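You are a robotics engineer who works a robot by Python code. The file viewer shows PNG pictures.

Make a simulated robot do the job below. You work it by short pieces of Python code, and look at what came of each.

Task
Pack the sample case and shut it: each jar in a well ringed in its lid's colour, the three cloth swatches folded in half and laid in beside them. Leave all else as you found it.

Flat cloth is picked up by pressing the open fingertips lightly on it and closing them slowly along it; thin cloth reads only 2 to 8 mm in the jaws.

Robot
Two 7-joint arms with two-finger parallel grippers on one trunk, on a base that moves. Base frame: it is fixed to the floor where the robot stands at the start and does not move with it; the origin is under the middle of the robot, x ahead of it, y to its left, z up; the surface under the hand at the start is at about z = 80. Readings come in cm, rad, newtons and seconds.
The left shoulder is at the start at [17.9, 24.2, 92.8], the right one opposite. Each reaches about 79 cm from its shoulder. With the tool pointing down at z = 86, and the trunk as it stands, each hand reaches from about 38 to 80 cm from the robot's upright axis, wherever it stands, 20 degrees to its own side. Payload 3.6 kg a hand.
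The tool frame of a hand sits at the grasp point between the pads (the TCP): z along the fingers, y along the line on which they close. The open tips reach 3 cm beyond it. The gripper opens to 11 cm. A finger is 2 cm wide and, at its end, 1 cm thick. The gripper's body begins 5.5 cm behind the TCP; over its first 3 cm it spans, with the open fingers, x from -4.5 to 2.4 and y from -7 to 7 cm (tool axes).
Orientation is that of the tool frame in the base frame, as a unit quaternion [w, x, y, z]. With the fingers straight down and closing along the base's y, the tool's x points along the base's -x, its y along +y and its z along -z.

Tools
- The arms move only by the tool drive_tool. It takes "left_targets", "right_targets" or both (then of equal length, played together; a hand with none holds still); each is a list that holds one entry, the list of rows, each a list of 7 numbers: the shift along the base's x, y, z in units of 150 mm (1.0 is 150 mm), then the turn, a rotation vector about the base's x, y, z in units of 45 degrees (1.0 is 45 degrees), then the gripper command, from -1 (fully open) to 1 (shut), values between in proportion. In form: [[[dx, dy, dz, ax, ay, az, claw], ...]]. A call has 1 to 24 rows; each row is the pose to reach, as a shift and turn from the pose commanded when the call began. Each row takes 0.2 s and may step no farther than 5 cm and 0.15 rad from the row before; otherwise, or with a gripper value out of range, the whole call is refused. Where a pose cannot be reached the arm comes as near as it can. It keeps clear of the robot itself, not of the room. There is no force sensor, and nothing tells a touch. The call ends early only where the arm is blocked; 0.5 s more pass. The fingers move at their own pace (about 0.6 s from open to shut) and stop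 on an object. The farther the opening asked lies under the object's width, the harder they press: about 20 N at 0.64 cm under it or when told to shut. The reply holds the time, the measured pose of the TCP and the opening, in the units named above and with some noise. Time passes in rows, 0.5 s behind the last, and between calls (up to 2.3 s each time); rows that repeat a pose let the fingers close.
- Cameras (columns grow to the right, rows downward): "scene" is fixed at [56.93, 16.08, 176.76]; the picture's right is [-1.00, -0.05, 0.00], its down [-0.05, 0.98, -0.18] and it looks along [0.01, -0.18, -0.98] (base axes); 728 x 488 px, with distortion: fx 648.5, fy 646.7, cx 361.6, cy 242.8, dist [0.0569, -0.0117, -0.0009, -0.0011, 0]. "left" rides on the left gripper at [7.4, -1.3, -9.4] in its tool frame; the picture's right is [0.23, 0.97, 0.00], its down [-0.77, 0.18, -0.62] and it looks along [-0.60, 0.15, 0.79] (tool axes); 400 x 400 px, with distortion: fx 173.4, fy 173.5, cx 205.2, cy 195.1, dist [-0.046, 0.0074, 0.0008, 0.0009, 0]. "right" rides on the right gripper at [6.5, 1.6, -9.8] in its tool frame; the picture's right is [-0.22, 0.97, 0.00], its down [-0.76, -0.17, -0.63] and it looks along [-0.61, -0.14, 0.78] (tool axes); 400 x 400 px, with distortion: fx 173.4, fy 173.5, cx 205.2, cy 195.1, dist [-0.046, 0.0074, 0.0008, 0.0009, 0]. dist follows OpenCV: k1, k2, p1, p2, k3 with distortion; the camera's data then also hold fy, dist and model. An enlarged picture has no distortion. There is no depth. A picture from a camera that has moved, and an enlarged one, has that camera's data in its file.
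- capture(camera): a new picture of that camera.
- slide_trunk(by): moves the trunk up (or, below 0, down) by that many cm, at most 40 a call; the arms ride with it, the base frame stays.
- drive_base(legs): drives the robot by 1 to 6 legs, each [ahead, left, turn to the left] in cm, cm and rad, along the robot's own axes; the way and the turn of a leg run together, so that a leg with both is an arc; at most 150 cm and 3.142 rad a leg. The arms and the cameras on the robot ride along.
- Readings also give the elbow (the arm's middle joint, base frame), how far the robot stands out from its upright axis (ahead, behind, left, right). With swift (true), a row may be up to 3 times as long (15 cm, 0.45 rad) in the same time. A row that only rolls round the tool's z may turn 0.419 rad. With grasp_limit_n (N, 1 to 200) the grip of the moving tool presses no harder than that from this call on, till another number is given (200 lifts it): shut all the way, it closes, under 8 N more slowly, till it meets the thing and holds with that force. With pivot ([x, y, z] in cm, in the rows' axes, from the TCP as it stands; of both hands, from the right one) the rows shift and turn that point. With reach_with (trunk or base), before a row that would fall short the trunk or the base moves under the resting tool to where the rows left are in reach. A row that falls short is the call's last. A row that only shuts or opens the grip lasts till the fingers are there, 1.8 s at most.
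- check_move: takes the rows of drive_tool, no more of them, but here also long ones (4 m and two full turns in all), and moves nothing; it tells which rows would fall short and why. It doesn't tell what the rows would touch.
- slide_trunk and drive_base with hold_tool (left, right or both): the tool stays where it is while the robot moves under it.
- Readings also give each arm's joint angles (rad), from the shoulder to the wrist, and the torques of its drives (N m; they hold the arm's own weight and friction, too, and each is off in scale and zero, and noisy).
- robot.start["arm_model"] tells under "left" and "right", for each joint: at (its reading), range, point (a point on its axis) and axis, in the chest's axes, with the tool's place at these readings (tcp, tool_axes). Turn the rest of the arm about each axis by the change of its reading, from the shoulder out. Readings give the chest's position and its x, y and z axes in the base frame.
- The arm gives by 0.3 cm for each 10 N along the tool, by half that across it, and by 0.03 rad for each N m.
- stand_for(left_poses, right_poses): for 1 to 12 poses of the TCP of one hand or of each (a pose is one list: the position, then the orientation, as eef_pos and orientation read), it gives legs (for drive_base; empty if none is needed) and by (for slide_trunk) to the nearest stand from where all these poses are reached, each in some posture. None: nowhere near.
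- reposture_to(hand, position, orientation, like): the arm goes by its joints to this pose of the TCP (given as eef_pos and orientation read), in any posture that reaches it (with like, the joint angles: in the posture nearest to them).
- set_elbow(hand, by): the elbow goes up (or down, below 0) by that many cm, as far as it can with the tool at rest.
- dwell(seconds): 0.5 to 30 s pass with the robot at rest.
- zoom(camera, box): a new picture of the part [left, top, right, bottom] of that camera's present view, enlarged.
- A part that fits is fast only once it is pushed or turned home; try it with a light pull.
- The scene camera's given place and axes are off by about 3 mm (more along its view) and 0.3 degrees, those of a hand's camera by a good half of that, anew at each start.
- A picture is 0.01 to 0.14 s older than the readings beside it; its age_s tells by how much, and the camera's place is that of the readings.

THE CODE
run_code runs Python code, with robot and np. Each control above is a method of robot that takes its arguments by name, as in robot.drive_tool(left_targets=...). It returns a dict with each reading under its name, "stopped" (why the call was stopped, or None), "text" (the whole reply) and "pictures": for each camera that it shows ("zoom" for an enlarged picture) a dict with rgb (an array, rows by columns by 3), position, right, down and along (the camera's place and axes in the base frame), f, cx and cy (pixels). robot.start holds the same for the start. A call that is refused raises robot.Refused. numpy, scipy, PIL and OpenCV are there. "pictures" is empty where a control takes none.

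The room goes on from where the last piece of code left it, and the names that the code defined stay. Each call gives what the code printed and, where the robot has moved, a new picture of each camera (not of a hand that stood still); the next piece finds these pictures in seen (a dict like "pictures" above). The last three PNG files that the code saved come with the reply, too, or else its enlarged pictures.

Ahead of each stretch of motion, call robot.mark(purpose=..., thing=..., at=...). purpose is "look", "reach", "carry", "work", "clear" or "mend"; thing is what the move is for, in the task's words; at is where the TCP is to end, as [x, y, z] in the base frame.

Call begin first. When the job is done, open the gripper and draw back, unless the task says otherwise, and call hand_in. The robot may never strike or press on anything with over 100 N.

Request:
begin()

```text
The code runs in /workdir/runs/start0.
t: 0.0
left_eef_pos: [39.94, 10.42, 102.56]
left_orientation: [-0.003, -0.001, 1.0, -0.004]
left_gripper_width: 10.99
left_joint angles: [2.688, 0.525, -1.258, 1.941, -1.672, 2.395, -2.402]
left_joint torques: [9.22, 0.97, 4.95, -3.61, 0.0, -0.04, 0.05]
left_elbow: [39.91, 37.4, 110.7]
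right_eef_pos: [40.13, -25.85, 96.23]
right_orientation: [-0.003, 0.001, 1.0, 0.003]
right_gripper_width: 10.99
right_joint angles: [2.585, 1.087, -1.292, 2.231, -1.892, 2.581, -2.854]
right_joint torques: [8.59, -4.01, 6.27, -3.21, 0.12, -0.1, -0.03]
right_elbow: [31.89, -50.51, 102.32]
trunk travel left (down, up): [-5.0, 71.3]
robot x, y, heading: [0.29, 0.1, -0.0]
stands out: [48.0, 28.0, 44.0, 57.0]
chest position: [16.16, -0.01, 93.64]
chest axes: [[0.8942, 0.0, -0.4476], [0.0, 1.0, 0.0001], [0.4476, -0.0001, 0.8942]]
at 0 s; pictures: scene, right, left
```

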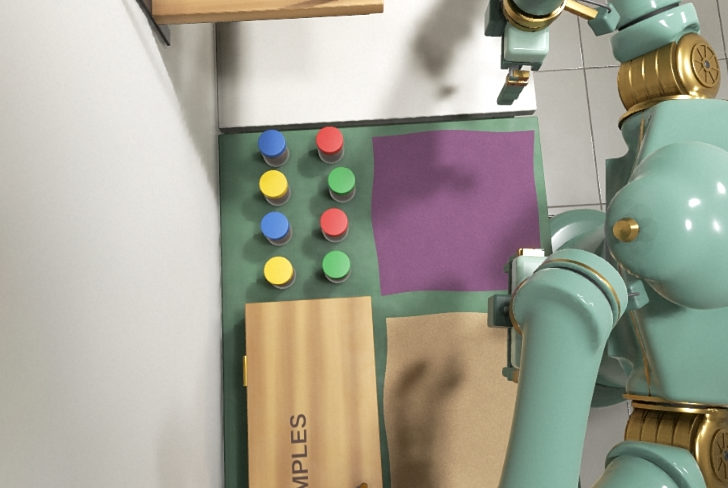

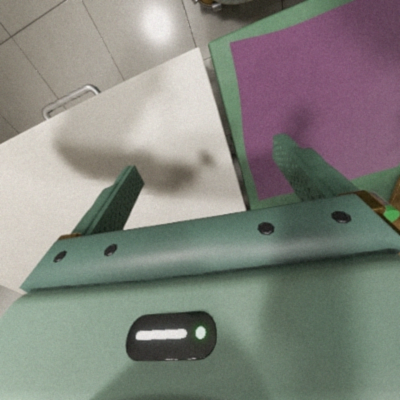

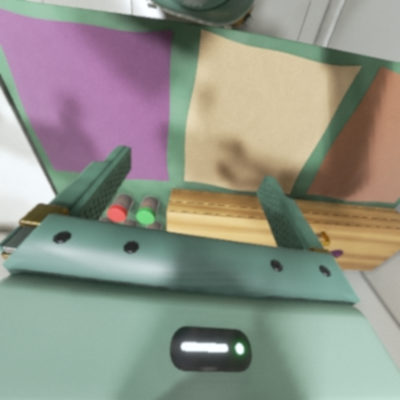

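```python
import json, cv2
from PIL import Image
print(robot.start.keys())
print(robot.start['text'])
print(robot.start['arm_model'])
for k,v in robot.start['pictures'].items():
    print(k,{a:(b if a!='rgb' else b.shape) for a,b in v.items()})
def save(rgb,name,s=1):
    im=Image.fromarray(np.asarray(rgb).astype(np.uint8))
    if s!=1: im=im.resize((int(im.width*s),int(im.height*s)),Image.LANCZOS)
    im.save(name)
r=robot.zoom(camera='scene',box=[200,250,450,488]); save(r['pictures']['zoom']['rgb'],'z1.png')
print({a:(b if a!='rgb' else b.shape) for a,b in r['pictures']['zoom'].items()})
r=robot.zoom(camera='left',box=[150,130,400,330]); save(r['pictures']['zoom']['rgb'],'z2.png')
r=robot.zoom(camera='scene',box=[220,110,410,310]); save(r['pictures']['zoom']['rgb'],'z3.png')
```

```text
dict_keys(['stopped', 'text', 't', 'left_eef_pos', 'left_orientation', 'left_gripper_width', 'left_joint angles', 'left_joint torques', 'left_elbow', 'right_eef_pos', 'right_orientation', 'right_gripper_width', 'right_joint angles', 'right_joint torques', 'right_elbow', 'trunk travel left (down, up)', 'robot x, y, heading', 'stands out', 'chest position', 'chest axes', 'pictures', 'arm_model'])
t: 0.0
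left_eef_pos: [39.94, 10.42, 102.56]
left_orientation: [-0.003, -0.001, 1.0, -0.004]
left_gripper_width: 10.99
left_joint angles: [2.688, 0.525, -1.258, 1.941, -1.672, 2.395, -2.402]
left_joint torques: [9.22, 0.97, 4.95, -3.61, 0.0, -0.04, 0.05]
left_elbow: [39.91, 37.4, 110.7]
right_eef_pos: [40.13, -25.85, 96.23]
right_orientation: [-0.003, 0.001, 1.0, 0.003]
right_gripper_width: 10.99
right_joint angles: [2.585, 1.087, -1.292, 2.231, -1.892, 2.581, -2.854]
right_joint torques: [8.59, -4.01, 6.27, -3.21, 0.12, -0.1, -0.03]
right_elbow: [31.89, -50.51, 102.32]
trunk travel left (down, up): [-5.0, 71.3]
robot x, y, heading: [0.29, 0.1, -0.0]
stands out: [48.0, 28.0, 44.0, 57.0]
chest position: [16.16, -0.01, 93.64]
chest axes: [[0.8942, 0.0, -0.4476], [0.0, 1.0, 0.0001], [0.4476, -0.0001, 0.8942]]
{'left': {'at': [2.68781, 0.52569, -1.25873, 1.94011, -1.6715, 2.39529, -2.40227], 'range': [[-1.15192, 2.96706], [-0.40143, 2.56563], [-2.56563, 2.56563], [0.03491, 2.51327], [-2.86234, 2.86234], [-2.86234, 2.86234], [-3.00197, 3.00197]], 'point': [[1.92, 17.38, 0.0], [1.92, 24.18, 0.0], [5.46, 28.88, 7.28], [13.54, 37.44, 25.91], [12.66, 29.19, 30.88], [8.76, 10.61, 35.68], [11.2, 10.57, 30.75]], 'axis': [[0.0, -1.0, 0.0001], [-0.8991, 0.0001, 0.4377], [-0.3786, -0.5019, -0.7777], [0.9231, -0.2656, -0.278], [0.1992, 0.9488, -0.2452], [0.3026, 0.645, 0.7017], [-0.4432, 0.0082, 0.8964]], 'slides': [False, False, False, False, False, False, False], 'tcp': [17.18, 10.46, 18.65], 'tool_axes': [[-0.8964, -0.0018, -0.4432], [0.002, 1.0, -0.0081], [0.4432, -0.0082, -0.8964]]}, 'right': {'at': [2.58431, 1.08751, -1.29207, 2.23053, -1.89246, 2.58152, -2.85274], 'range': [[-1.15192, 2.96706], [-0.40143, 2.56563], [-2.56563, 2.56563], [0.03491, 2.51327], [-2.86234, 2.86234], [-2.86234,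 2.86234], [-3.00197, 3.00197]], 'point': [[1.92, -17.36, 0.0], [1.92, -24.16, 0.01], [4.22, -32.45, 3.7], [10.21, -50.49, 14.85], [11.35, -43.47, 21.4], [11.74, -25.93, 30.1], [14.18, -25.91, 25.17]], 'axis': [[0.0, -1.0, 0.0001], [0.8491, -0.0001, -0.5283], [0.2455, -0.8854, 0.3946], [-0.945, -0.1278, 0.301], [0.0203, 0.8957, 0.4441], [0.0007, 0.8328, -0.5535], [0.4434, 0.0045, -0.8963]], 'slides': [False, False, False, False, False, False, False], 'tcp': [20.17, -25.85, 13.07], 'tool_axes': [[-0.8963, 0.0022, -0.4434], [0.0, 1.0, 0.005], [0.4434, 0.0045, -0.8963]]}}
scene {'position': array([ 56.93,  16.08, 176.76]), 'right': array([-0.9985, -0.0538,  0.    ]), 'down': array([-0.053 ,  0.9825, -0.1785]), 'along': array([ 0.0096, -0.1782, -0.9839]), 'f': 648.5, 'cx': 361.6, 'cy': 242.8, 'fy': 646.7, 'dist': array([ 0.0569, -0.0117, -0.0009, -0.0011,  0.    ]), 'model': 'radial', 'age_s': 0.083, 'rgb': (488, 728, 3)}
right {'position': array([ 33.69, -24.24, 106.12]), 'right': array([0.2245, 0.9744, 0.0041]), 'down': array([ 0.7628, -0.1784,  0.6217]), 'along': array([ 0.6065, -0.1364, -0.7833]), 'f': 173.4, 'cx': 205.2, 'cy': 195.1, 'fy': 173.5, 'dist': array([-0.046 ,  0.0074,  0.0008,  0.0009,  0.    ]), 'model': 'radial', 'age_s': 0.05, 'rgb': (400, 400, 3)}
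left {'position': array([ 32.62,   9.13, 112.11]), 'right': array([-0.2322,  0.9727, -0.0027]), 'down': array([0.7693, 0.1854, 0.6115]), 'along': array([ 0.5953,  0.1399, -0.7913]), 'f': 173.4, 'cx': 205.2, 'cy': 195.1, 'fy': 173.5, 'dist': array([-0.046 ,  0.0074,  0.0008,  0.0009,  0.    ]), 'model': 'radial', 'age_s': 0.017, 'rgb': (400, 400, 3)}
{'position': array([ 56.93,  16.08, 176.76]), 'right': array([-0.9985, -0.0538,  0.    ]), 'down': array([-0.053 ,  0.9825, -0.1785]), 'along': array([ 0.0096, -0.1782, -0.9839]), 'f': 1328.0, 'cx': 438.2, 'cy': -14.8, 'age_s': 0.083, 'rgb': (485, 728, 3)}
at 0 s; pictures: z1.png, z2.png, z3.png
```

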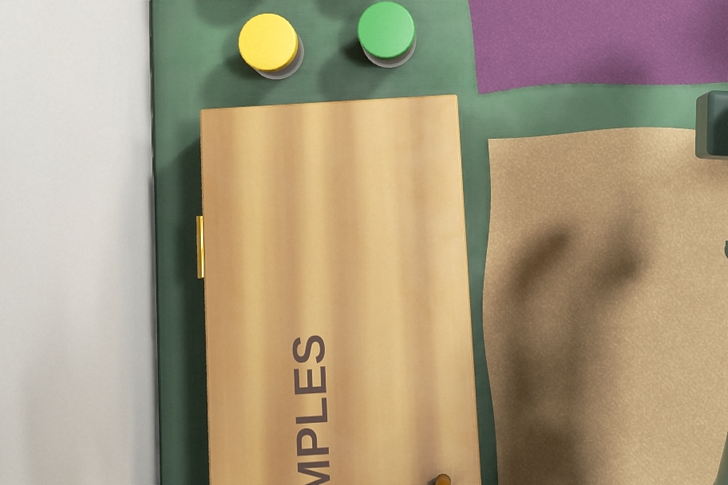

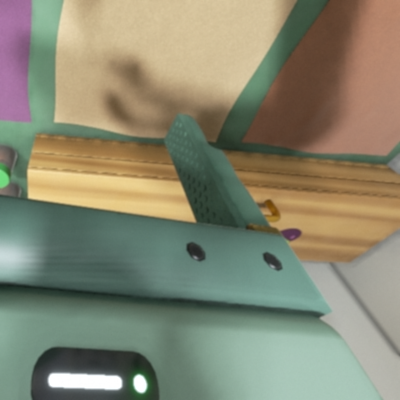

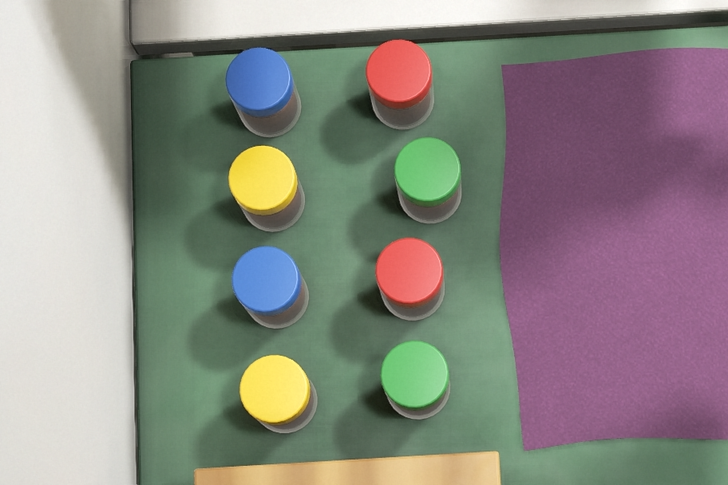

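```python
from scipy.spatial.transform import Rotation as Rot
from scipy.optimize import least_squares
np.set_printoptions(precision=2,suppress=True,linewidth=160)
def ray(p,u,v):
    fx=p['f']; fy=p.get('fy',fx)
    if 'dist' in p and p['dist'] is not None:
        K=np.array([[fx,0,p['cx']],[0,fy,p['cy']],[0,0,1.]])
        x,y=cv2.undistortPointsIter(np.array([[[u,v]]],float),K,np.array(p['dist'],float),None,None,(3,50,1e-9))[0,0]
    else:
        x=(u-p['cx'])/fx;y=(v-p['cy'])/fy
    d=x*np.array(p['right'])+y*np.array(p['down'])+np.array(p['along'])
    return np.array(p['position'],float),d/np.linalg.norm(d)
def onz(p,u,v,z):
    o,d=ray(p,u,v); return o+d*(z-o[2])/d[2]
def proj(p,P):
    P=np.atleast_2d(np.array(P,float))-np.array(p['position'])
    M=np.array([p['right'],p['down'],p['along']])
    c=P@M.T
    x=c[:,0]/c[:,2];y=c[:,1]/c[:,2]
    if 'dist' in p and p['dist'] is not None:
        k1,k2,p1,p2,k3=p['dist']; r2=x*x+y*y; s=1+k1*r2+k2*r2**2+k3*r2**3
        x,y=x*s+2*p1*x*y+p2*(r2+2*x*x), y*s+p1*(r2+2*y*y)+2*p2*x*y
    return np.stack([x*p['f']+p['cx'],y*p.get('fy',p['f'])+p['cy']],1)
def tri(*obs):
    A=np.zeros((3,3));b=np.zeros(3);R=[]
    for p,u,v in obs:
        o,d=ray(p,u,v);M=np.eye(3)-np.outer(d,d);A+=M;b+=M@o;R.append((o,M))
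    P=np.linalg.solve(A,b)
    return P,[round(float(np.linalg.norm(M@(P-o))),2) for o,M in R]
def zm(cam,box,name=None):
    p=robot.zoom(camera=cam,box=[int(b) for b in box])['pictures']['zoom']
    if name: save(p['rgb'],name,1 if cam=='scene' else 2)
    return p
S0=robot.start['pictures']['scene'];L0=robot.start['pictures']['left'];R0=robot.start['pictures']['right']
zl1=zm('left',[290,190,400,300],'z1.png')
zl2=zm('left',[90,150,210,270],'z2.png')
zl3=zm('left',[0,0,400,400],'z3.png')
```

```text
at 0 s; pictures: z1.png, z2.png, z3.png
```

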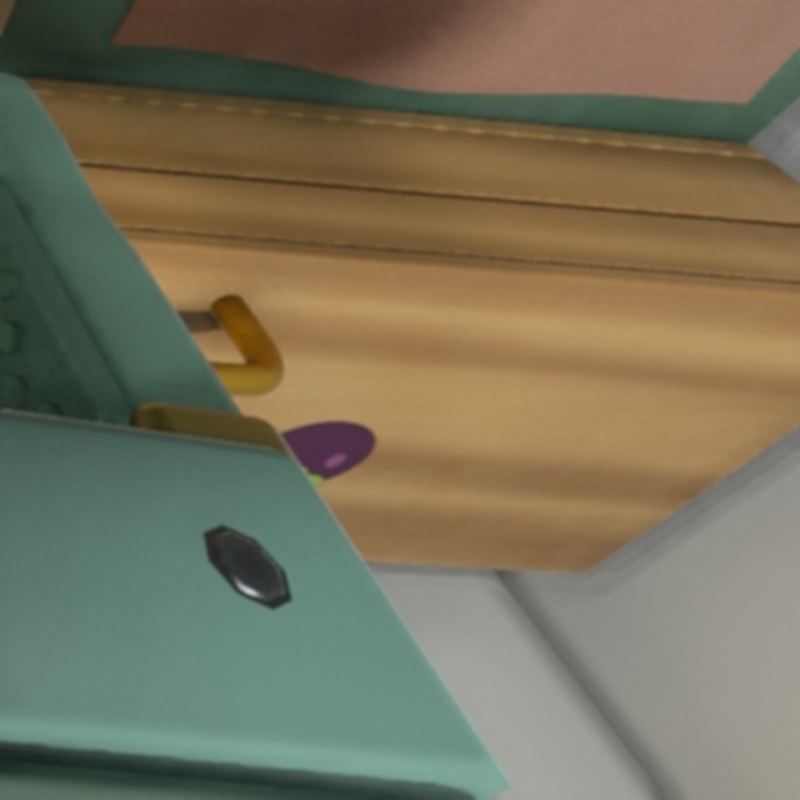

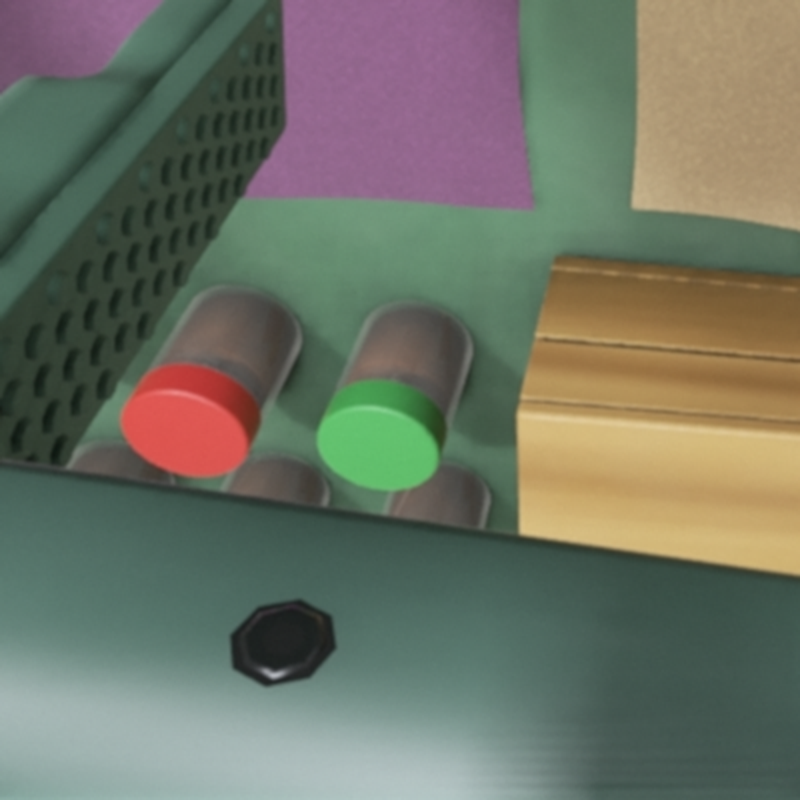

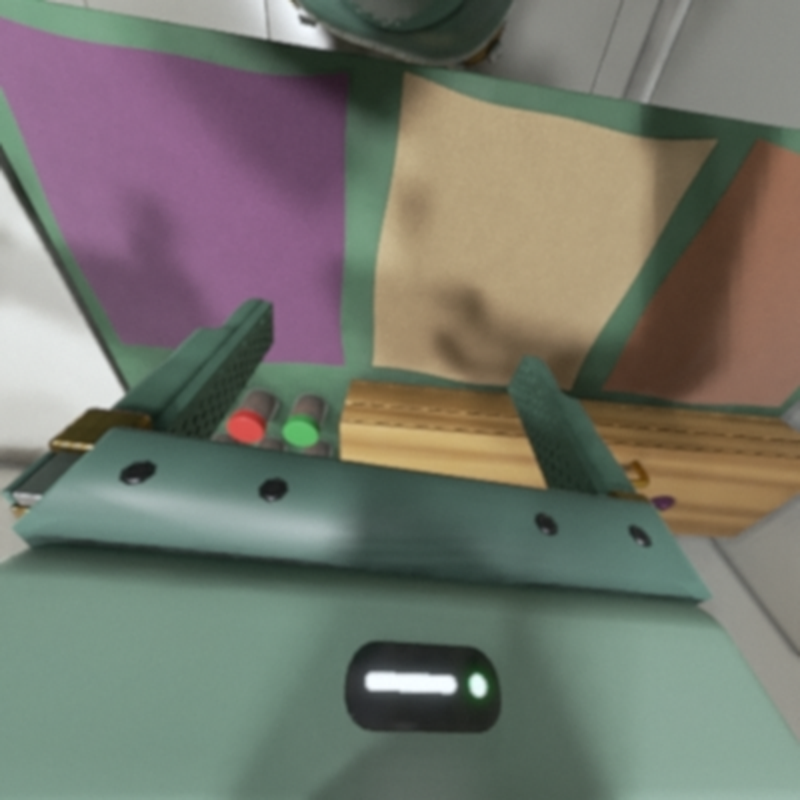

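```python
zs1=zm('scene',[200,250,450,488]); zs3=zm('scene',[220,110,410,310])
print('purple far-left corner',tri((zs3,524,450),(zl2,533/2,208/2)))
print('tan far-right corner',tri((zs1,489,139),(zl2,633/2,208/2)))
print('case lid top front right',tri((zs1,457,95),(zl2,517/2,413/2)))
print('green lid',tri((zs3,414.5,373),(zl2,379/2,447/2)))
print('red lid',tri((zs3,409,270),(zl2,186/2,433/2)))
print('purple far-right',tri((zs3,502,66),(zl3,115/2,345/2)), tri((zs3,502,66),(R0,258,197)))
print('purple near-right',tri((S0,534,131),(R0,230,42)))
print('purple near-left',tri((S0,540,288),(zl3,347/2,74/2)))
for n,(u,v) in dict(tan_nr=(405,73),tan_nl=(717,140),tan_fl=(571,388),tan_fr=(374,364),red_nr=(756,141),red_fr=(604,388),red_fl=(785,406),p_nl=(347,74),p_fl=(343,364),table_edge1=(250,42),table_edge2=(700,115)).items():
    print(n,onz(zl3,u/2,v/2,80.2))
z=zm('scene',[330,440,410,488],'z1.png'); zs4=z
z=zm('scene',[120,0,420,160],'z2.png')
z=zm('right',[0,0,400,400],'z3.png'); zr3=z
```

```text
purple far-left corner (array([54.52,  6.29, 80.38]), [0.15, 0.15])
tan far-right corner (array([53.62,  9.56, 80.54]), [0.16, 0.16])
case lid top front right (array([56.14,  7.32, 88.41]), [0.12, 0.12])
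green lid (array([61.25,  2.79, 85.89]), [0.05, 0.05])
red lid (array([61.94, -3.28, 86.01]), [0.03, 0.03])
purple far-right (array([ 56.97, -17.94,  81.59]), [0.27, 0.27]) (array([ 57.2 , -18.63,  79.33]), [0.14, 0.14])
purple near-right (array([ 32.26, -20.79,  79.78]), [0.32, 0.32])
purple near-left (array([29.58,  3.1 , 75.37]), [0.32, 0.32])
tan_nr [28.9   7.63 80.2 ]
tan_nl [26.9  32.13 80.2 ]
tan_fl [51.43 33.81 80.2 ]
tan_fr [53.66  9.44 80.2 ]
red_nr [26.25 35.13 80.2 ]
red_fr [50.47 37.79 80.2 ]
red_fl [47.58 62.23 80.2 ]
p_nl [29.91  3.62 80.2 ]
p_fl [54.51  5.89 80.2 ]
table_edge1 [29.87 -3.   80.2 ]
table_edge2 [25.96 29.71 80.2 ]
at 0 s; pictures: z1.png, z2.png, z3.png
```

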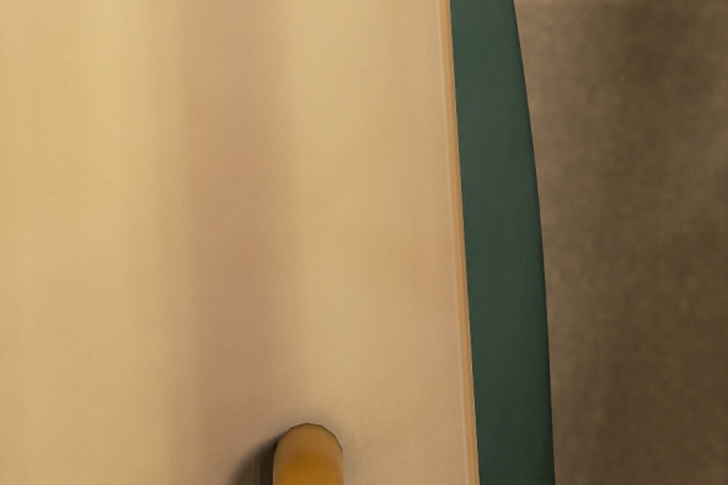

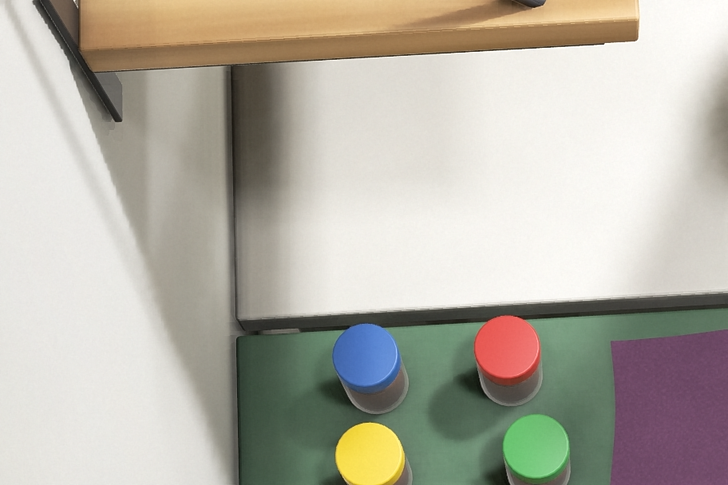

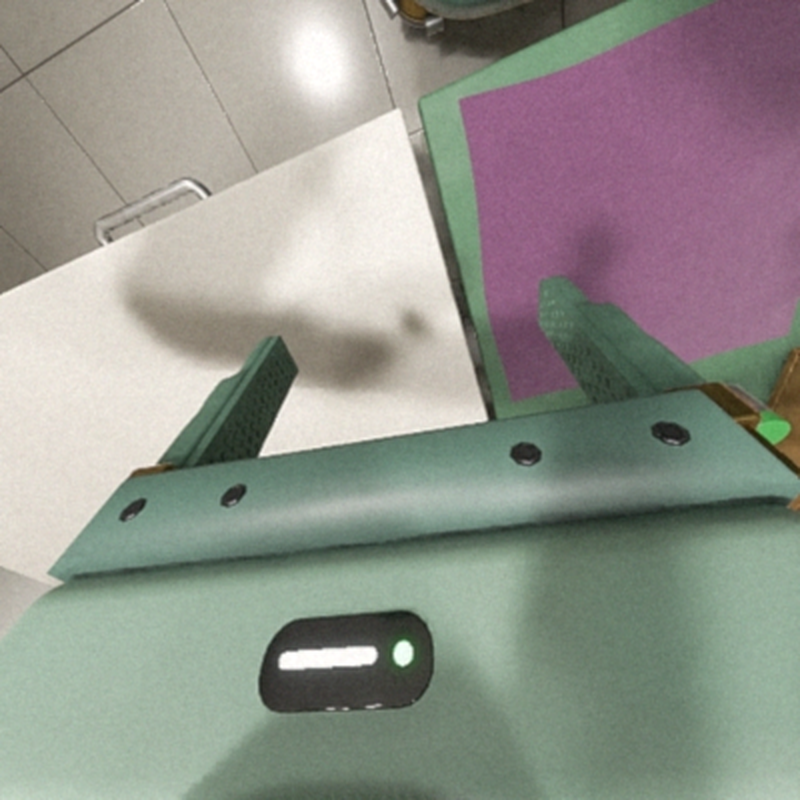

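```python
for n,(p,u,v,z) in dict(lid_fr=(zs1,457,95,88.4),lid_br=(zs1,201,110,88.4),lid_f_bottom=(zs1,479,484,88.4),lid_b_bottom=(zs1,209,484,88.4),
   lid_bl=(zl1,590/2,572/2,88.4),lid_l=(zl1,799/2,428/2,88.4),lid_f1=(zl1,799/2,285/2,88.4),lid_f2=(zl1,135/2,232/2,88.4),case_fl_bottom=(zl1,750/2,145/2,80.2),case_fr_bottom=(zl2,556/2,257/2,80.2),
   hinge1=(zs1,200,216,85),hinge2=(zs1,200,278,85),handle_foot=(zs4,308,455,88.4),
   wall1=(S0,220,135,80.2),wall2=(S0,224,480,80.2),sticker=(zl1,330/2,450/2,88.4),hfoot=(zl1,228/2,308/2,88.4)).items():
    print(n,onz(p,u,v,z))
zl4=zm('left',[295,215,355,275],'z1.png')
zl5=zm('left',[340,170,400,230],'z2.png')
zs5=zm('scene',[225,335,285,405],'z3.png')
```

```text
lid_fr [56.14  7.43 88.4 ]
lid_br [73.09  9.35 88.4 ]
lid_f_bottom [53.48 31.99 88.4 ]
lid_b_bottom [70.55 32.9  88.4 ]
lid_bl [65.17 64.26 88.4 ]
lid_l [55.44 63.24 88.4 ]
lid_f1 [49.47 56.29 88.4 ]
lid_f2 [52.18 35.12 88.4 ]
case_fl_bottom [49.46 63.54 80.2 ]
case_fr_bottom [56.5   7.12 80.2 ]
hinge1 [73.16 16.28 85.  ]
hinge2 [72.8  20.39 85.  ]
handle_foot [55.78 31.93 88.4 ]
wall1 [ 80.73 -17.25  80.2 ]
wall2 [75.35 33.59 80.2 ]
sticker [60.39 48.42 88.4 ]
hfoot [54.53 39.99 88.4 ]
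at 0 s; pictures: z1.png, z2.png, z3.png
```

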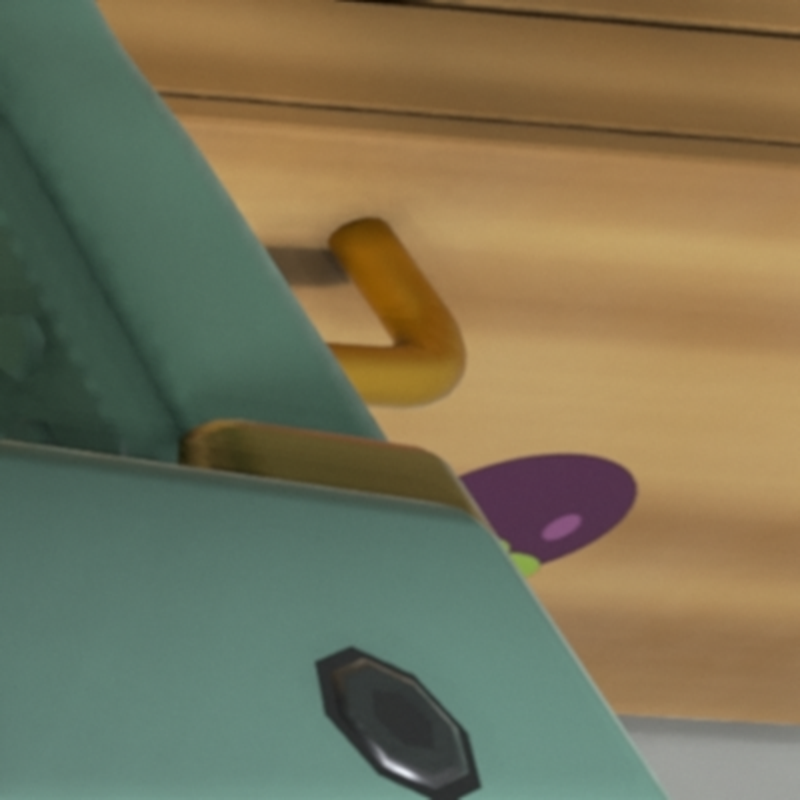

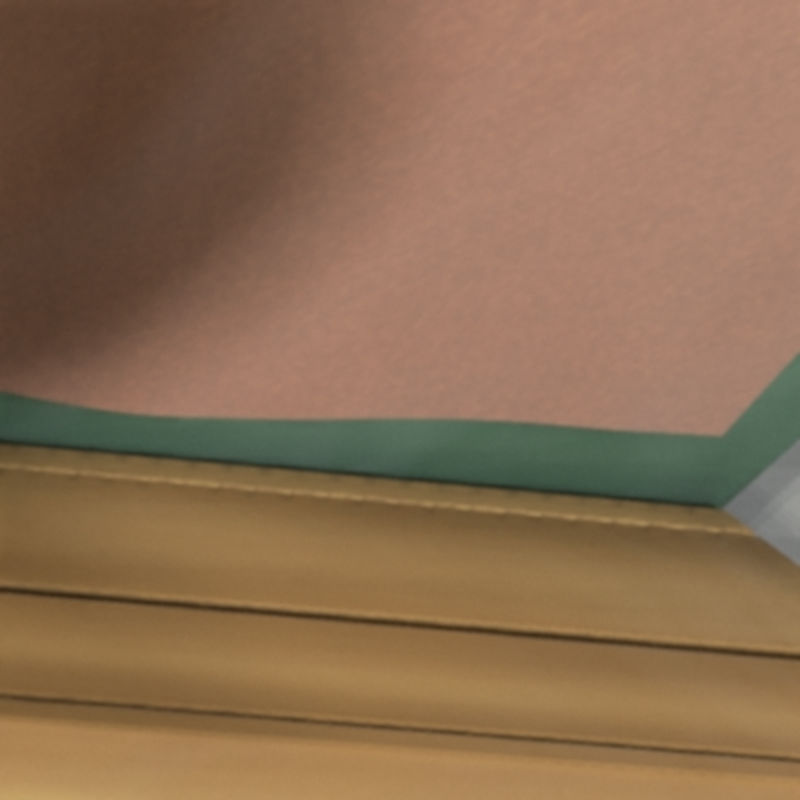

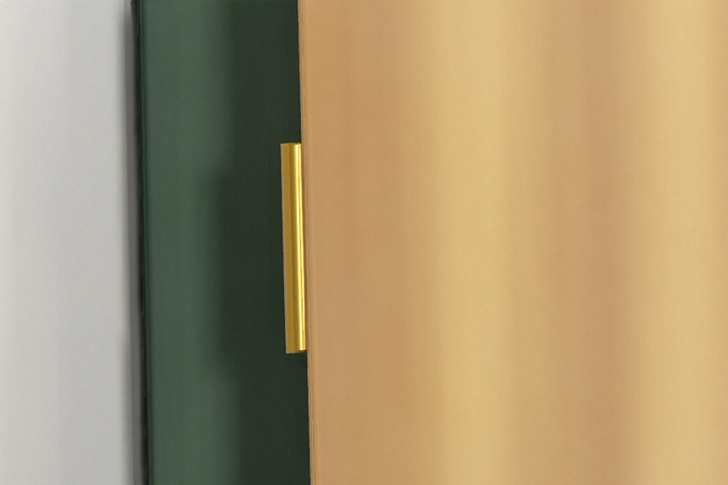

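```python
import time
TH=np.radians(6.15)
U=np.array([np.cos(TH),np.sin(TH),0]);V=np.array([-np.sin(TH),np.cos(TH),0]);Z=np.array([0,0,1.])
RT=np.array([U,V,Z]).T
def T(P): return np.asarray(P,float)@RT      # base -> table
def B(*q): 
    q=np.asarray(q[0] if len(q)==1 else q,float); return q@RT.T
zl6=zm('left',[230,0,400,110],'z1.png')
zl7=zm('left',[310,230,400,360],'z2.png')
zl8=zm('left',[110,0,290,60],'z3.png')
for (u,v) in [(596,88),(615,0),(622,95),(660,0),(645,100),(690,0)]:
    print(u,v,T(onz(zl3,u/2,v/2,0)))
```

```text
596 88 [16.42 50.27  0.  ]
615 0 [ 2.06 47.64  0.  ]
622 95 [16.82 57.51  0.  ]
660 0 [ 0.78 57.75  0.  ]
645 100 [16.97 63.91  0.  ]
690 0 [-0.08 64.49  0.  ]
at 0 s; pictures: z1.png, z2.png, z3.png
```

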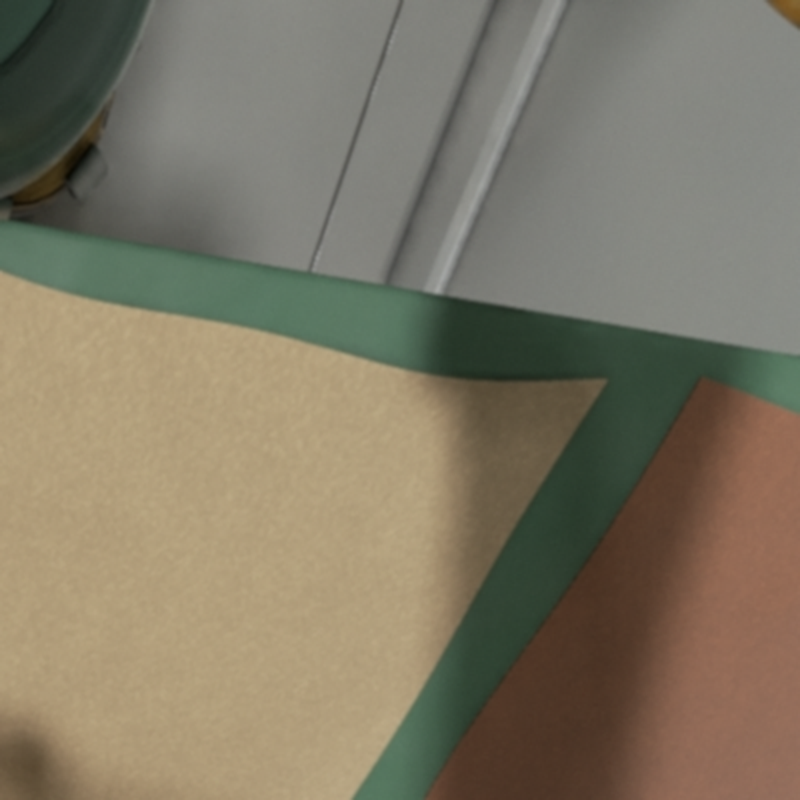

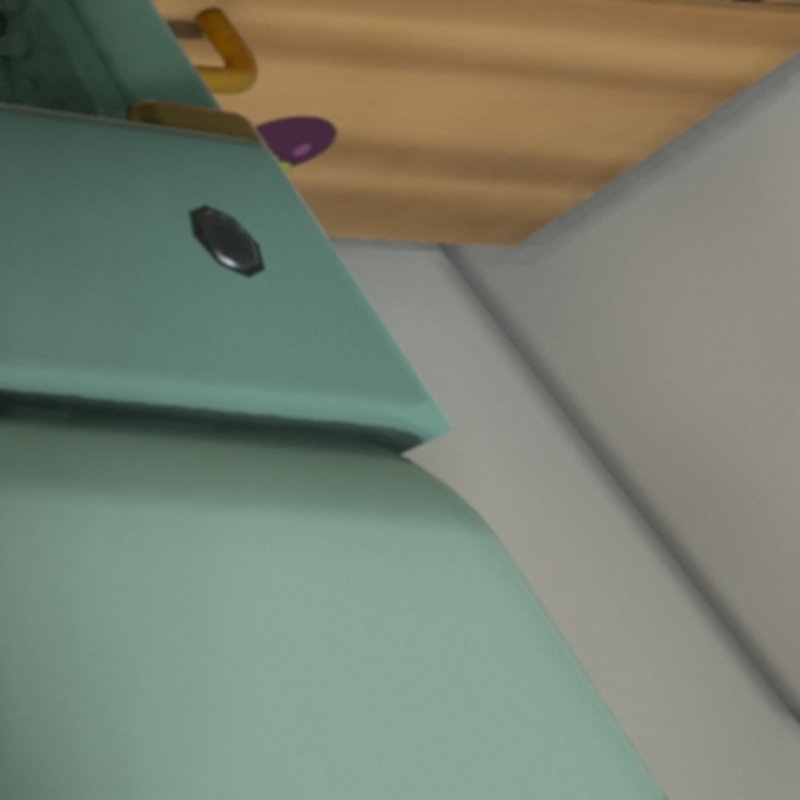

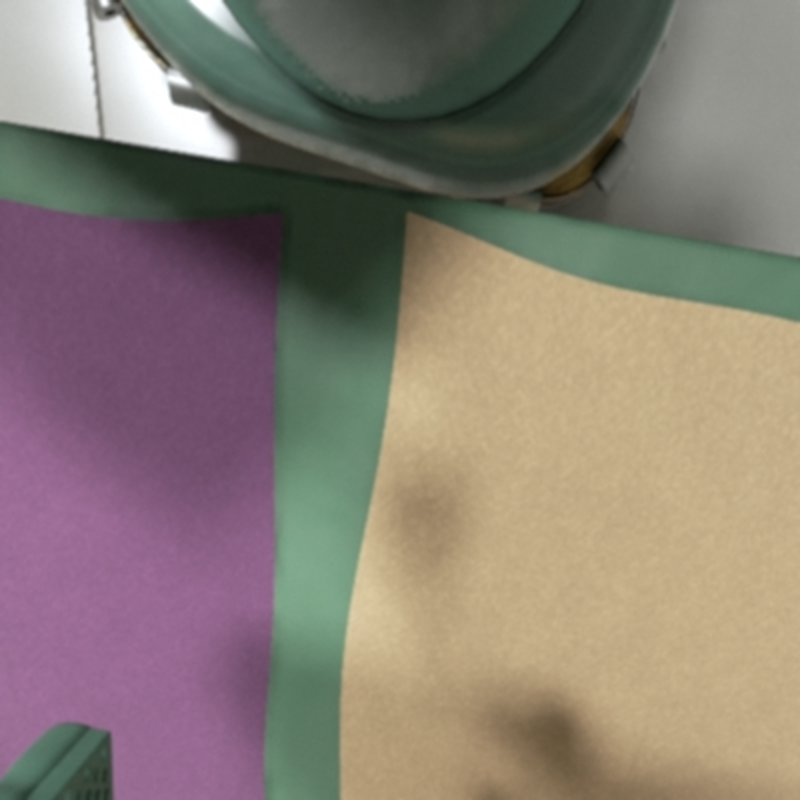

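```python
def onplane(p,u,v,n,c):
    o,d=ray(p,u,v); return o+d*(c-o@n)/(d@n)
for (u,v) in [(445,245),(620,485),(800,720)]:
    print([T(onplane(zl7,u/2,v/2,U,c)) for c in (78.5,80,82)])
for (u,v) in [(395,250),(490,5),(435,290),(562,5)]:
    print([T(onz(zl6,u/2,v/2,z)) for z in (0,8,10)])
print('table left edge',T(onz(zl5,722/2,507/2,80.2)),T(onz(zl5,799/2,440/2,80.2)))
print('red fl',T(onz(zl5,722/2,436/2,80.2)))
print('seam', T(onplane(zl2,540/2,339/2,U,56.6)),T(onplane(zl2,799/2,360/2,U,56.6)),T(onplane(zl2,520/2,402/2,U,56.6)),T(onplane(zl2,517/2,413/2,U,56.6)),T(onplane(zl2,556/2,257/2,U,56.6)))
print('handle top', T(onplane(zl4,425/2,372/2,U,58.8)),T(onplane(zl4,335/2,373/2,U,58.8)),T(onplane(zl4,358/2,235/2,U,58.8)))
print('handle top', T(onplane(zl4,335/2,345/2,U,58.8)),T(onplane(zl4,335/2,401/2,U,58.8)))
z=zm('scene',[130,0,200,60],'z1.png'); zs6=z
z=zm('scene',[200,90,260,150],'z2.png'); zs7=z
```

```text
[array([78.5 , 61.33, 84.49]), array([80.  , 63.19, 83.57]), array([82.  , 65.66, 82.34])]
[array([78.5 , 61.  , 95.67]), array([80.  , 62.84, 95.12]), array([82.  , 65.3 , 94.39])]
[array([ 78.5 ,  61.15, 103.52]), array([ 80.  ,  63.  , 103.23]), array([ 82.  ,  65.46, 102.85])]
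[array([14.8 , 57.75,  0.  ]), array([16.12, 54.03,  8.  ]), array([16.46, 53.1 , 10.  ])]
[array([-2.12, 57.7 ,  0.  ]), array([ 0.41, 53.98,  8.  ]), array([ 1.04, 53.05, 10.  ])]
[array([17.26, 63.84, -0.  ]), array([18.41, 59.69,  8.  ]), array([18.7 , 58.65, 10.  ])]
[array([-2.98, 64.43,  0.  ]), array([-0.38, 60.23,  8.  ]), array([ 0.27, 59.18, 10.  ])]
table left edge [55.86 57.63 80.2 ] [54.04 57.68 80.2 ]
red fl [54.14 56.08 80.2 ]
seam [56.6   1.26 85.05] [56.6   9.44 84.83] [56.6   1.15 87.95] [56.6   1.14 88.41] [56.6   1.09 80.66]
handle top [58.8  33.78 90.79] [58.8  32.15 90.97] [58.8  34.29 87.95]
handle top [58.8  32.48 90.4 ] [58.8  31.83 91.53]
at 0 s; pictures: z1.png, z2.png
```

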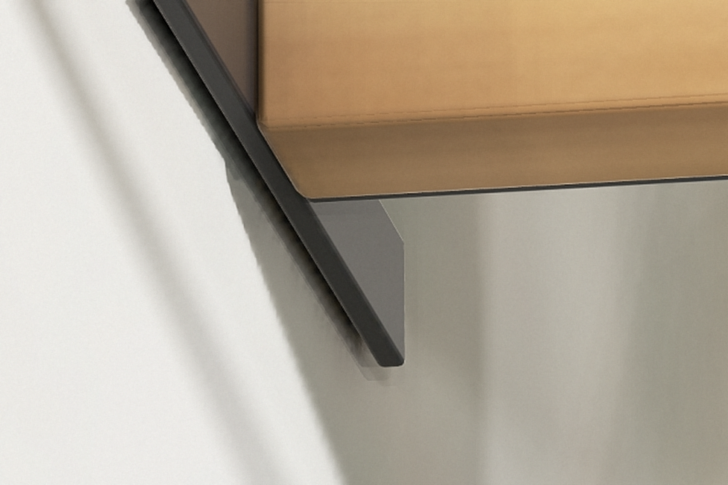

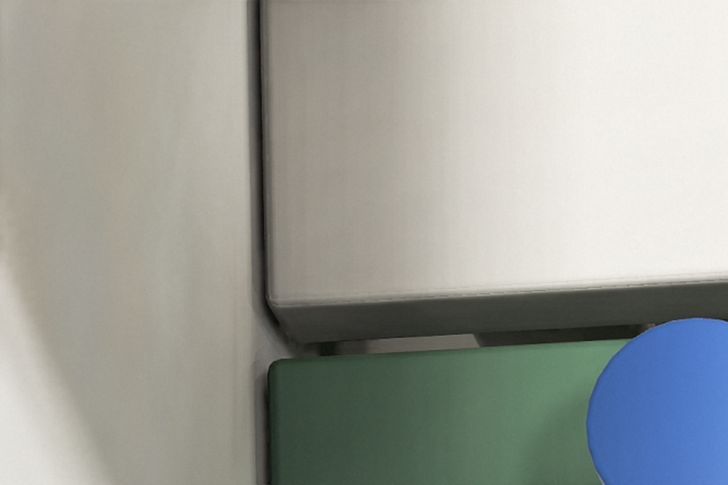

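```python
z=zm('scene',[450,0,640,125],'z1.png'); zs8=z
z=zm('scene',[460,230,660,400],'z2.png'); zs9=z
for i in range(4):
    r=robot.capture(camera='left'); p=r['pictures']['left']; print(p['position'],np.round(p['right'],4).tolist(),np.round(p['along'],4).tolist())
print(r['text']); print(r.keys())
c=robot.check_move(left_targets=[[[1.0,1.6,-0.6,0,0,0,-1]]]); print(c)
```

```text
[ 32.62   9.13 112.11] [-0.2322, 0.9727, -0.0027] [0.5953, 0.1399, -0.7913]
[ 32.62   9.13 112.11] [-0.2322, 0.9727, -0.0027] [0.5953, 0.1399, -0.7913]
[ 32.62   9.13 112.11] [-0.2322, 0.9727, -0.0027] [0.5953, 0.1399, -0.7913]
[ 32.62   9.13 112.11] [-0.2322, 0.9727, -0.0027] [0.5953, 0.1399, -0.7913]
taken
dict_keys(['stopped', 'text', 'taken', 'pictures'])
{'stopped': None, 'text': 'left hand would fall short: row 1 (row 1: joint 1, 7 at its end (1 is at the shoulder); short by 8.2 cm and 0.017 rad; another posture of the arm reaches the last pose; with reach_with the robot looks for a place from which the rows are in reach)', 'left hand would fall short': 'row 1 (row 1: joint 1, 7 at its end (1 is at the shoulder); short by 8.2 cm and 0.017 rad; another posture of the arm reaches the last pose; with reach_with the robot looks for a place from which the rows are in reach)', 'pictures': {}}
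at 0 s; pictures: scene, z1.png, z2.png
```

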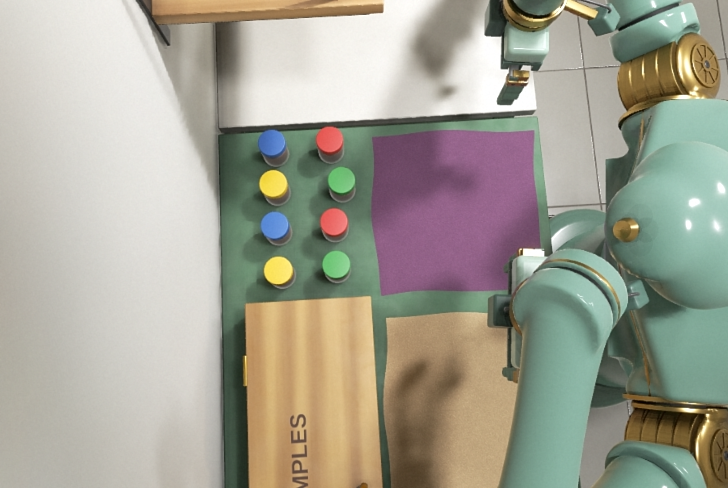

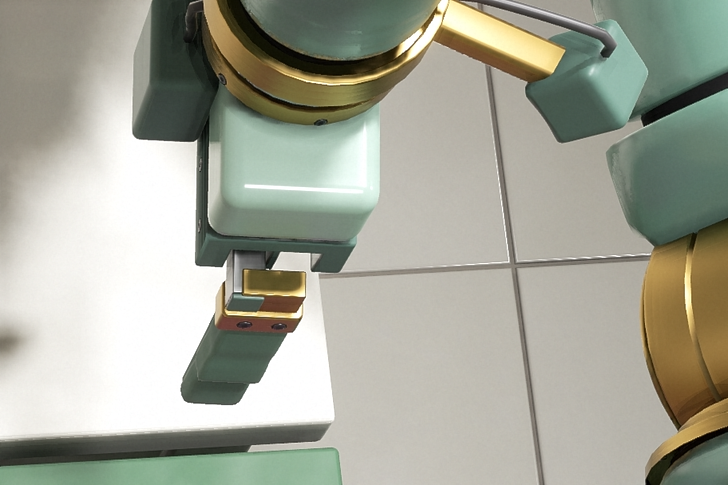

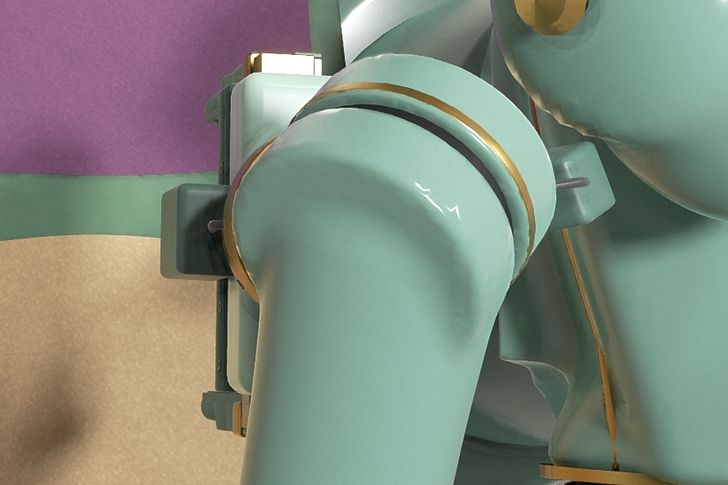

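```python
AM=robot.start['arm_model']
def rodr(a,t):
    K=np.array([[0,-a[2],a[1]],[a[2],0,-a[0]],[-a[1],a[0],0]]);return np.eye(3)+np.sin(t)*K+(1-np.cos(t))*K@K
class Arm:
    def __init__(s,h):
        m=AM[h];s.q0=np.array(m['at']);s.rng=np.array(m['range']);s.pt=np.array(m['point']);s.ax=np.array(m['axis']);s.ax/=np.linalg.norm(s.ax,axis=1)[:,None]
        s.tcp=np.array(m['tcp']);s.R=Rot.from_matrix(np.array(m['tool_axes']).T).as_matrix()
    def fk(s,q,chest):
        R=chest[1].copy();p=chest[0].copy();pts=[];axs=[]
        for i in range(7):
            pts.append(R@s.pt[i]+p);axs.append(R@s.ax[i])
            Ri=rodr(s.ax[i],q[i]-s.q0[i]);p=p+R@(s.pt[i]-Ri@s.pt[i]);R=R@Ri
        return R@s.tcp+p,R@s.R,np.array(pts),np.array(axs)
    def jac(s,q,chest):
        p,R,pts,axs=s.fk(q,chest)
        return p,R,pts,np.vstack([np.cross(axs,p-pts).T,axs.T*20])
    def ik(s,P,Rt,q,chest,it=60,lam=1.0):
        q=np.array(q,float)
        for k in range(it):
            p,R,pts,J=s.jac(q,chest)
            e=np.r_[P-p,20*Rot.from_matrix(Rt@R.T).as_rotvec()]
            if np.linalg.norm(e)<0.02:break
            n=np.linalg.norm(e)
            if n>6:e=e*6/n
            free=np.ones(7,bool)
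            for _ in range(3):
                Jf=J*free;dq=Jf.T@np.linalg.solve(Jf@Jf.T+lam**2*np.eye(6),e)
                bad=((q+dq<s.rng[:,0]+.03)&(dq<0))|((q+dq>s.rng[:,1]-.03)&(dq>0))
                if not bad.any():break
                free&=~bad
            q=np.clip(q+dq,s.rng[:,0]+.03,s.rng[:,1]-.03)
        p,R,pts,_=s.fk(q,chest)
        return q,np.linalg.norm(np.r_[P-p,20*Rot.from_matrix(Rt@R.T).as_rotvec()]),pts
ARM={h:Arm(h) for h in('left','right')}
def chest_of(r): return np.array(r['chest position'],float),Rot.from_matrix(np.array(r['chest axes']).T).as_matrix()
def q2R(q): return Rot.from_quat([q[1],q[2],q[3],q[0]]).as_matrix()
def R2q(R): x=Rot.from_matrix(R).as_quat(); return [float(x[3]),float(x[0]),float(x[1]),float(x[2])]
last=robot.start
C0=chest_of(last)
for h in ARM:
    p,R,pts,_=ARM[h].fk(np.array(last[h+'_joint angles']),C0);print(p,R2q(R));print(pts)
RD=np.array([[-1,0,0],[0,1,0],[0,0,-1.]])
def Rtool(yaw=0,pitch=0,roll=0):
    # in the table frame: yaw about the tool's own axis (deg, + = ccw from above), then pitch (+ = fingers point toward the back wall), then roll (+ = fingers point to the left)
    return RT@Rot.from_euler('x',roll,degrees=True).as_matrix()@Rot.from_euler('y',-pitch,degrees=True).as_matrix()@Rot.from_euler('z',yaw,degrees=True).as_matrix()@RD
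print(T(Rtool(0,30)[:,2]),T(Rtool(0,0,20)[:,2]),T(Rtool(90)[:,0]))
def pose(P,R): return [float(x) for x in P]+R2q(R)
print(robot.stand_for(left_poses=[pose(B(58.8,30.3,92),Rtool(0,20)),pose(B(77,30.3,101),Rtool(0,30))])['text'])
print(robot.stand_for(left_poses=[pose(B(42,54,83),Rtool(90,0)),pose(B(70,54,86),Rtool(90,30))],right_poses=[pose(B(42,34,83),Rtool(-90,0)),pose(B(70,34,86),Rtool(-90,30))])['text'])
print(robot.stand_for(left_poses=[pose(B(42,-2,83),Rtool(90,0))],right_poses=[pose(B(42,-22,83),Rtool(-90,0))])['text'])
```

```text
[ 39.85  10.43 102.62] [-0.0017360958109190474, -0.00027597626296305827, 0.9999909791713343, -0.0038667020047641935]
[[ 17.88  17.37  92.78]
 [ 17.88  24.17  92.78]
 [ 24.3   28.86  97.71]
 [ 39.87  37.41 110.76]
 [ 41.29  29.15 115.6 ]
 [ 39.92  10.57 121.62]
 [ 39.9   10.53 116.12]]
[ 40.04 -25.85  96.31] [-0.0019313426851587361, -0.00011642139401389902, 0.9999958850599868, 0.002118070958509833]
[[ 17.88 -17.37  92.78]
 [ 17.88 -24.17  92.79]
 [ 21.59 -32.46  95.06]
 [ 31.94 -50.49 102.36]
 [ 35.88 -43.47 107.71]
 [ 40.11 -25.92 115.31]
 [ 40.09 -25.9  109.81]]
[ 0.5  -0.   -0.87] [ 0.    0.34 -0.94] [-0. -1.  0.]
legs: [[7.5, 7.5, 0.0]]
by: 20.0
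legs: [[0.0, 30.0, 0.0], [0.0, 0.0, 0.262]]
by: 10.0
legs: []
by: 0.0
at 0 s; pictures: scene
```

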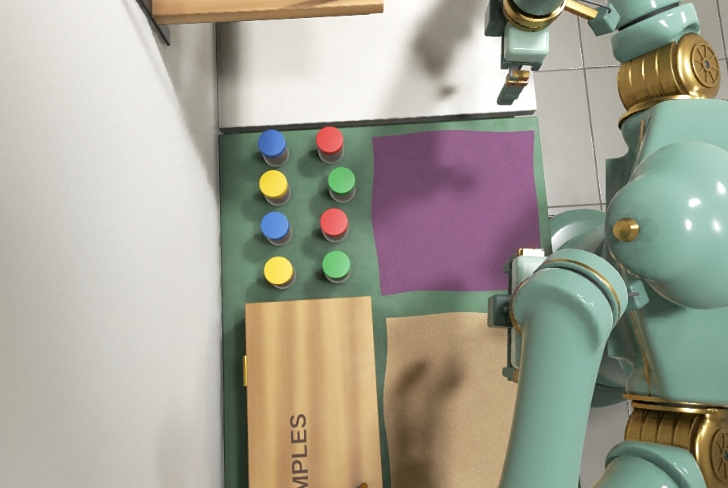

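```python
rng=np.random.default_rng(0)
def sols(h,P,R,chest,n=40,seed=None):
    A=ARM[h];out=[]
    for i in range(n):
        q=rng.uniform(A.rng[:,0],A.rng[:,1]) if seed is None else np.clip(seed+rng.normal(0,.6,7),A.rng[:,0],A.rng[:,1])
        q,e,pts=A.ik(P,R,q,chest,it=80)
        if e<0.1: out.append((q,T(pts[3]),T(pts[5])))
    return out
def show(o,k=8):
    o=sorted(o,key=lambda s:s[1][2])
    idx=np.unique(np.linspace(0,len(o)-1,k).astype(int)) if o else []
    print(len(o),'solutions')
    for i in idx: print('  ',o[i][0],'elbow',o[i][1])
for nm,P,R in [('handle p0',B(58.8,30.3,92.5),Rtool(0,0)),('handle p25',B(58,30.3,92.5),Rtool(0,25)),('handle p45',B(58,30.3,92.5),Rtool(0,45)),('open p25',B(76.5,30.3,102.5),Rtool(0,25)),('open p45',B(76.5,30.3,102.5),Rtool(0,45))]:
    print(nm);show(sols('left',P,R,C0))
```

```text
handle p0
13 solutions
   [-0.86  2.05  1.86  1.72 -2.62  2.82  2.69] elbow [39.3  46.61 97.66]
   [ 2.33  1.1  -1.35  1.72 -2.52  2.74  2.76] elbow [38.97 46.73 98.26]
   [-0.66  2.04  1.59  1.72 -2.31  2.55  2.9 ] elbow [ 38.05  46.94 100.08]
   [ 2.58  1.1  -1.68  1.72  2.83 -2.46  1.72] elbow [ 37.53  46.97 101.14]
   [-0.56  2.04  1.46  1.72 -2.21  2.45  2.96] elbow [ 37.49  46.97 101.22]
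   [ 2.8   1.08 -1.97  1.72  2.77 -2.26  1.54] elbow [ 36.23  46.75 103.89]
   [ 2.93  1.04 -2.15  1.72  2.76 -2.15  1.44] elbow [ 35.43  46.37 105.71]
   [ 0.15  2.37  0.37  1.72  2.83 -1.7   1.  ] elbow [ 32.36  41.83 113.99]
handle p25
22 solutions
   [ 1.72  1.15 -0.55  2.1   2.58 -2.7   2.01] elbow [37.55 48.24 90.7 ]
   [ 1.77  1.18 -0.62  2.1  -2.75  2.6   2.94] elbow [36.97 48.66 91.51]
   [ 2.48  1.32 -1.46  2.1   2.31 -2.1   1.59] elbow [32.99 50.39 97.62]
   [ 2.63  1.32 -1.64  2.1  -2.2   2.04 -2.95] elbow [32.4  50.45 98.62]
   [ 2.92  1.3  -1.97  2.1  -2.1   1.92 -2.89] elbow [ 31.3   50.44 100.56]
   [ 2.93  1.3  -1.98  2.1   2.28 -1.91  1.49] elbow [ 31.25  50.43 100.64]
   [ 0.4   2.11  0.36  2.1  -1.69  1.43 -2.75] elbow [ 26.93  47.82 109.46]
   [ 0.51  2.51  0.    2.1   2.46 -0.95  0.82] elbow [ 24.1   40.27 118.05]
handle p45
13 solutions
   [ 1.39  1.31 -0.3   2.34  1.95 -2.11  1.61] elbow [32.35 50.91 89.69]
   [ 1.74  1.43 -0.71  2.35 -2.47  1.9  -2.81] elbow [30.16 51.88 93.1 ]
   [-0.78  1.67  1.77  2.34  1.87 -1.78  1.52] elbow [28.94 52.16 95.17]
   [ 0.22  1.71  0.71  2.35  1.83 -1.62  1.48] elbow [27.26 52.2  98.24]
   [ 0.54  1.81  0.34  2.34  1.8  -1.46  1.44] elbow [ 25.68  51.77 101.43]
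   [ 0.67  2.4  -0.1   2.34  1.73 -0.7   1.28] elbow [ 20.71  43.43 115.76]
   [ 0.66  2.49 -0.14  2.35 -1.71  0.58 -2.19] elbow [ 20.45  41.4  117.49]
   [ 0.65  2.53 -0.15  2.35  1.73 -0.54  1.24] elbow [ 20.39  40.5  118.16]
open p25
22 solutions
   [ 2.16 -0.02  0.59  0.98  1.18  2.82  1.42] elbow [50.98 19.95 99.1 ]
   [ 2.34  0.67 -1.08  0.98 -2.81  2.35  2.59] elbow [ 46.61  36.66 101.84]
   [-0.77  2.46  1.97  0.98  2.1  -2.29  1.17] elbow [ 46.18  36.98 102.5 ]
   [-0.59  2.43  1.57  0.98 -2.28  2.05  2.82] elbow [ 44.36  37.73 105.53]
   [ 2.71  0.69 -1.91  0.98  2.37 -1.86  0.94] elbow [ 42.91  37.51 108.17]
   [ 2.74  0.68 -1.98  0.98  2.41 -1.82  0.92] elbow [ 42.6   37.32 108.79]
   [-0.28  2.52  0.88  0.98  2.56 -1.68  0.81] elbow [ 41.51  36.31 111.05]
   [ 2.9   0.59 -2.4   0.98 -1.47  1.62  2.93] elbow [ 41.05  35.58 112.09]
open p45
26 solutions
   [ 1.85  0.49 -0.19  1.42  2.58  2.56  2.26] elbow [49.59 33.18 90.48]
   [1.89 0.05 0.36 1.42 1.74 2.68 1.64] elbow [51.64 21.34 90.89]
   [ 2.1  -0.26  0.85  1.42 -0.03 -2.25  0.08] elbow [50.1  13.   96.68]
   [-0.49  2.21  1.4   1.42  1.9  -1.54  1.05] elbow [ 40.04  43.55 104.43]
   [-0.37  2.22  1.22  1.42  1.94 -1.44  1.02] elbow [ 39.1   43.33 106.24]
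   [-0.05  2.39  0.64  1.42 -1.57  1.09 -2.87] elbow [ 36.25  40.63 112.45]
   [ 0.03  2.48  0.45  1.42 -1.36  0.95 -2.89] elbow [ 35.38  38.67 114.75]
   [ 0.05  2.53  0.37  1.42 -1.25  0.89 -2.91] elbow [ 35.05  37.59 115.74]
at 0 s; pictures: none, as the robot has not moved
```

```python
def cm(hand,P,R,g=-1,cur=None):
    p0=np.array(last[hand+'_eef_pos']);R0_=q2R(last[hand+'_orientation'])
    row=list((P-p0)/15)+list(Rot.from_matrix(R@R0_.T).as_rotvec()/(np.pi/4))+[g]
    t=time.time();c=robot.check_move(**{hand+'_targets':[[row]]});print(round(time.time()-t,1),c['text'])
cm('left',B(58,30.3,92.5),Rtool(0,25))
cm('left',B(58,30.3,92.5),Rtool(0,35))
cm('left',B(76.5,30.3,102.5),Rtool(0,30))
cm('left',B(40,20,150),Rtool(0,0))
cm('left',B(40,20,170),Rtool(0,0))
cm('right',B(70,-20,86),Rtool(0,25))
cm('right',B(62,-20,86),Rtool(0,25))
cm('right',B(68,10,86),Rtool(0,25))
```

```text
0.1 every row is in reach
0.1 every row is in reach
0.3 left hand would fall short: row 1 (row 1: joint 1, 7 at its end (1 is at the shoulder); short by 14.5 cm and 0.175 rad; another posture of the arm reaches the last pose; with reach_with the robot looks for a place from which the rows are in reach)
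0.2 left hand would fall short: row 1 (row 1: joint 1, 6 at its end (1 is at the shoulder); short by 38.9 cm and 0.087 rad; the last pose is in reach with the trunk moved by 35.0 cm; with reach_with the robot looks for a place from which the rows are in reach)
0.3 left hand would fall short: row 1 (row 1: joint 1, 6 at its end (1 is at the shoulder); short by 58.3 cm and 0.087 rad; the last pose is in reach with the trunk moved by 55.0 cm; with reach_with the robot looks for a place from which the rows are in reach)
0.1 every row is in reach
0.1 every row is in reach
0.2 right hand would fall short: row 1 (row 1: joint 2 at its end (1 is at the shoulder); short by 0.3 cm and 0.0 rad; the last pose is in reach with the trunk moved by -5.0 cm; with reach_with the robot looks for a place from which the rows are in reach)
at 0 s; pictures: scene
```

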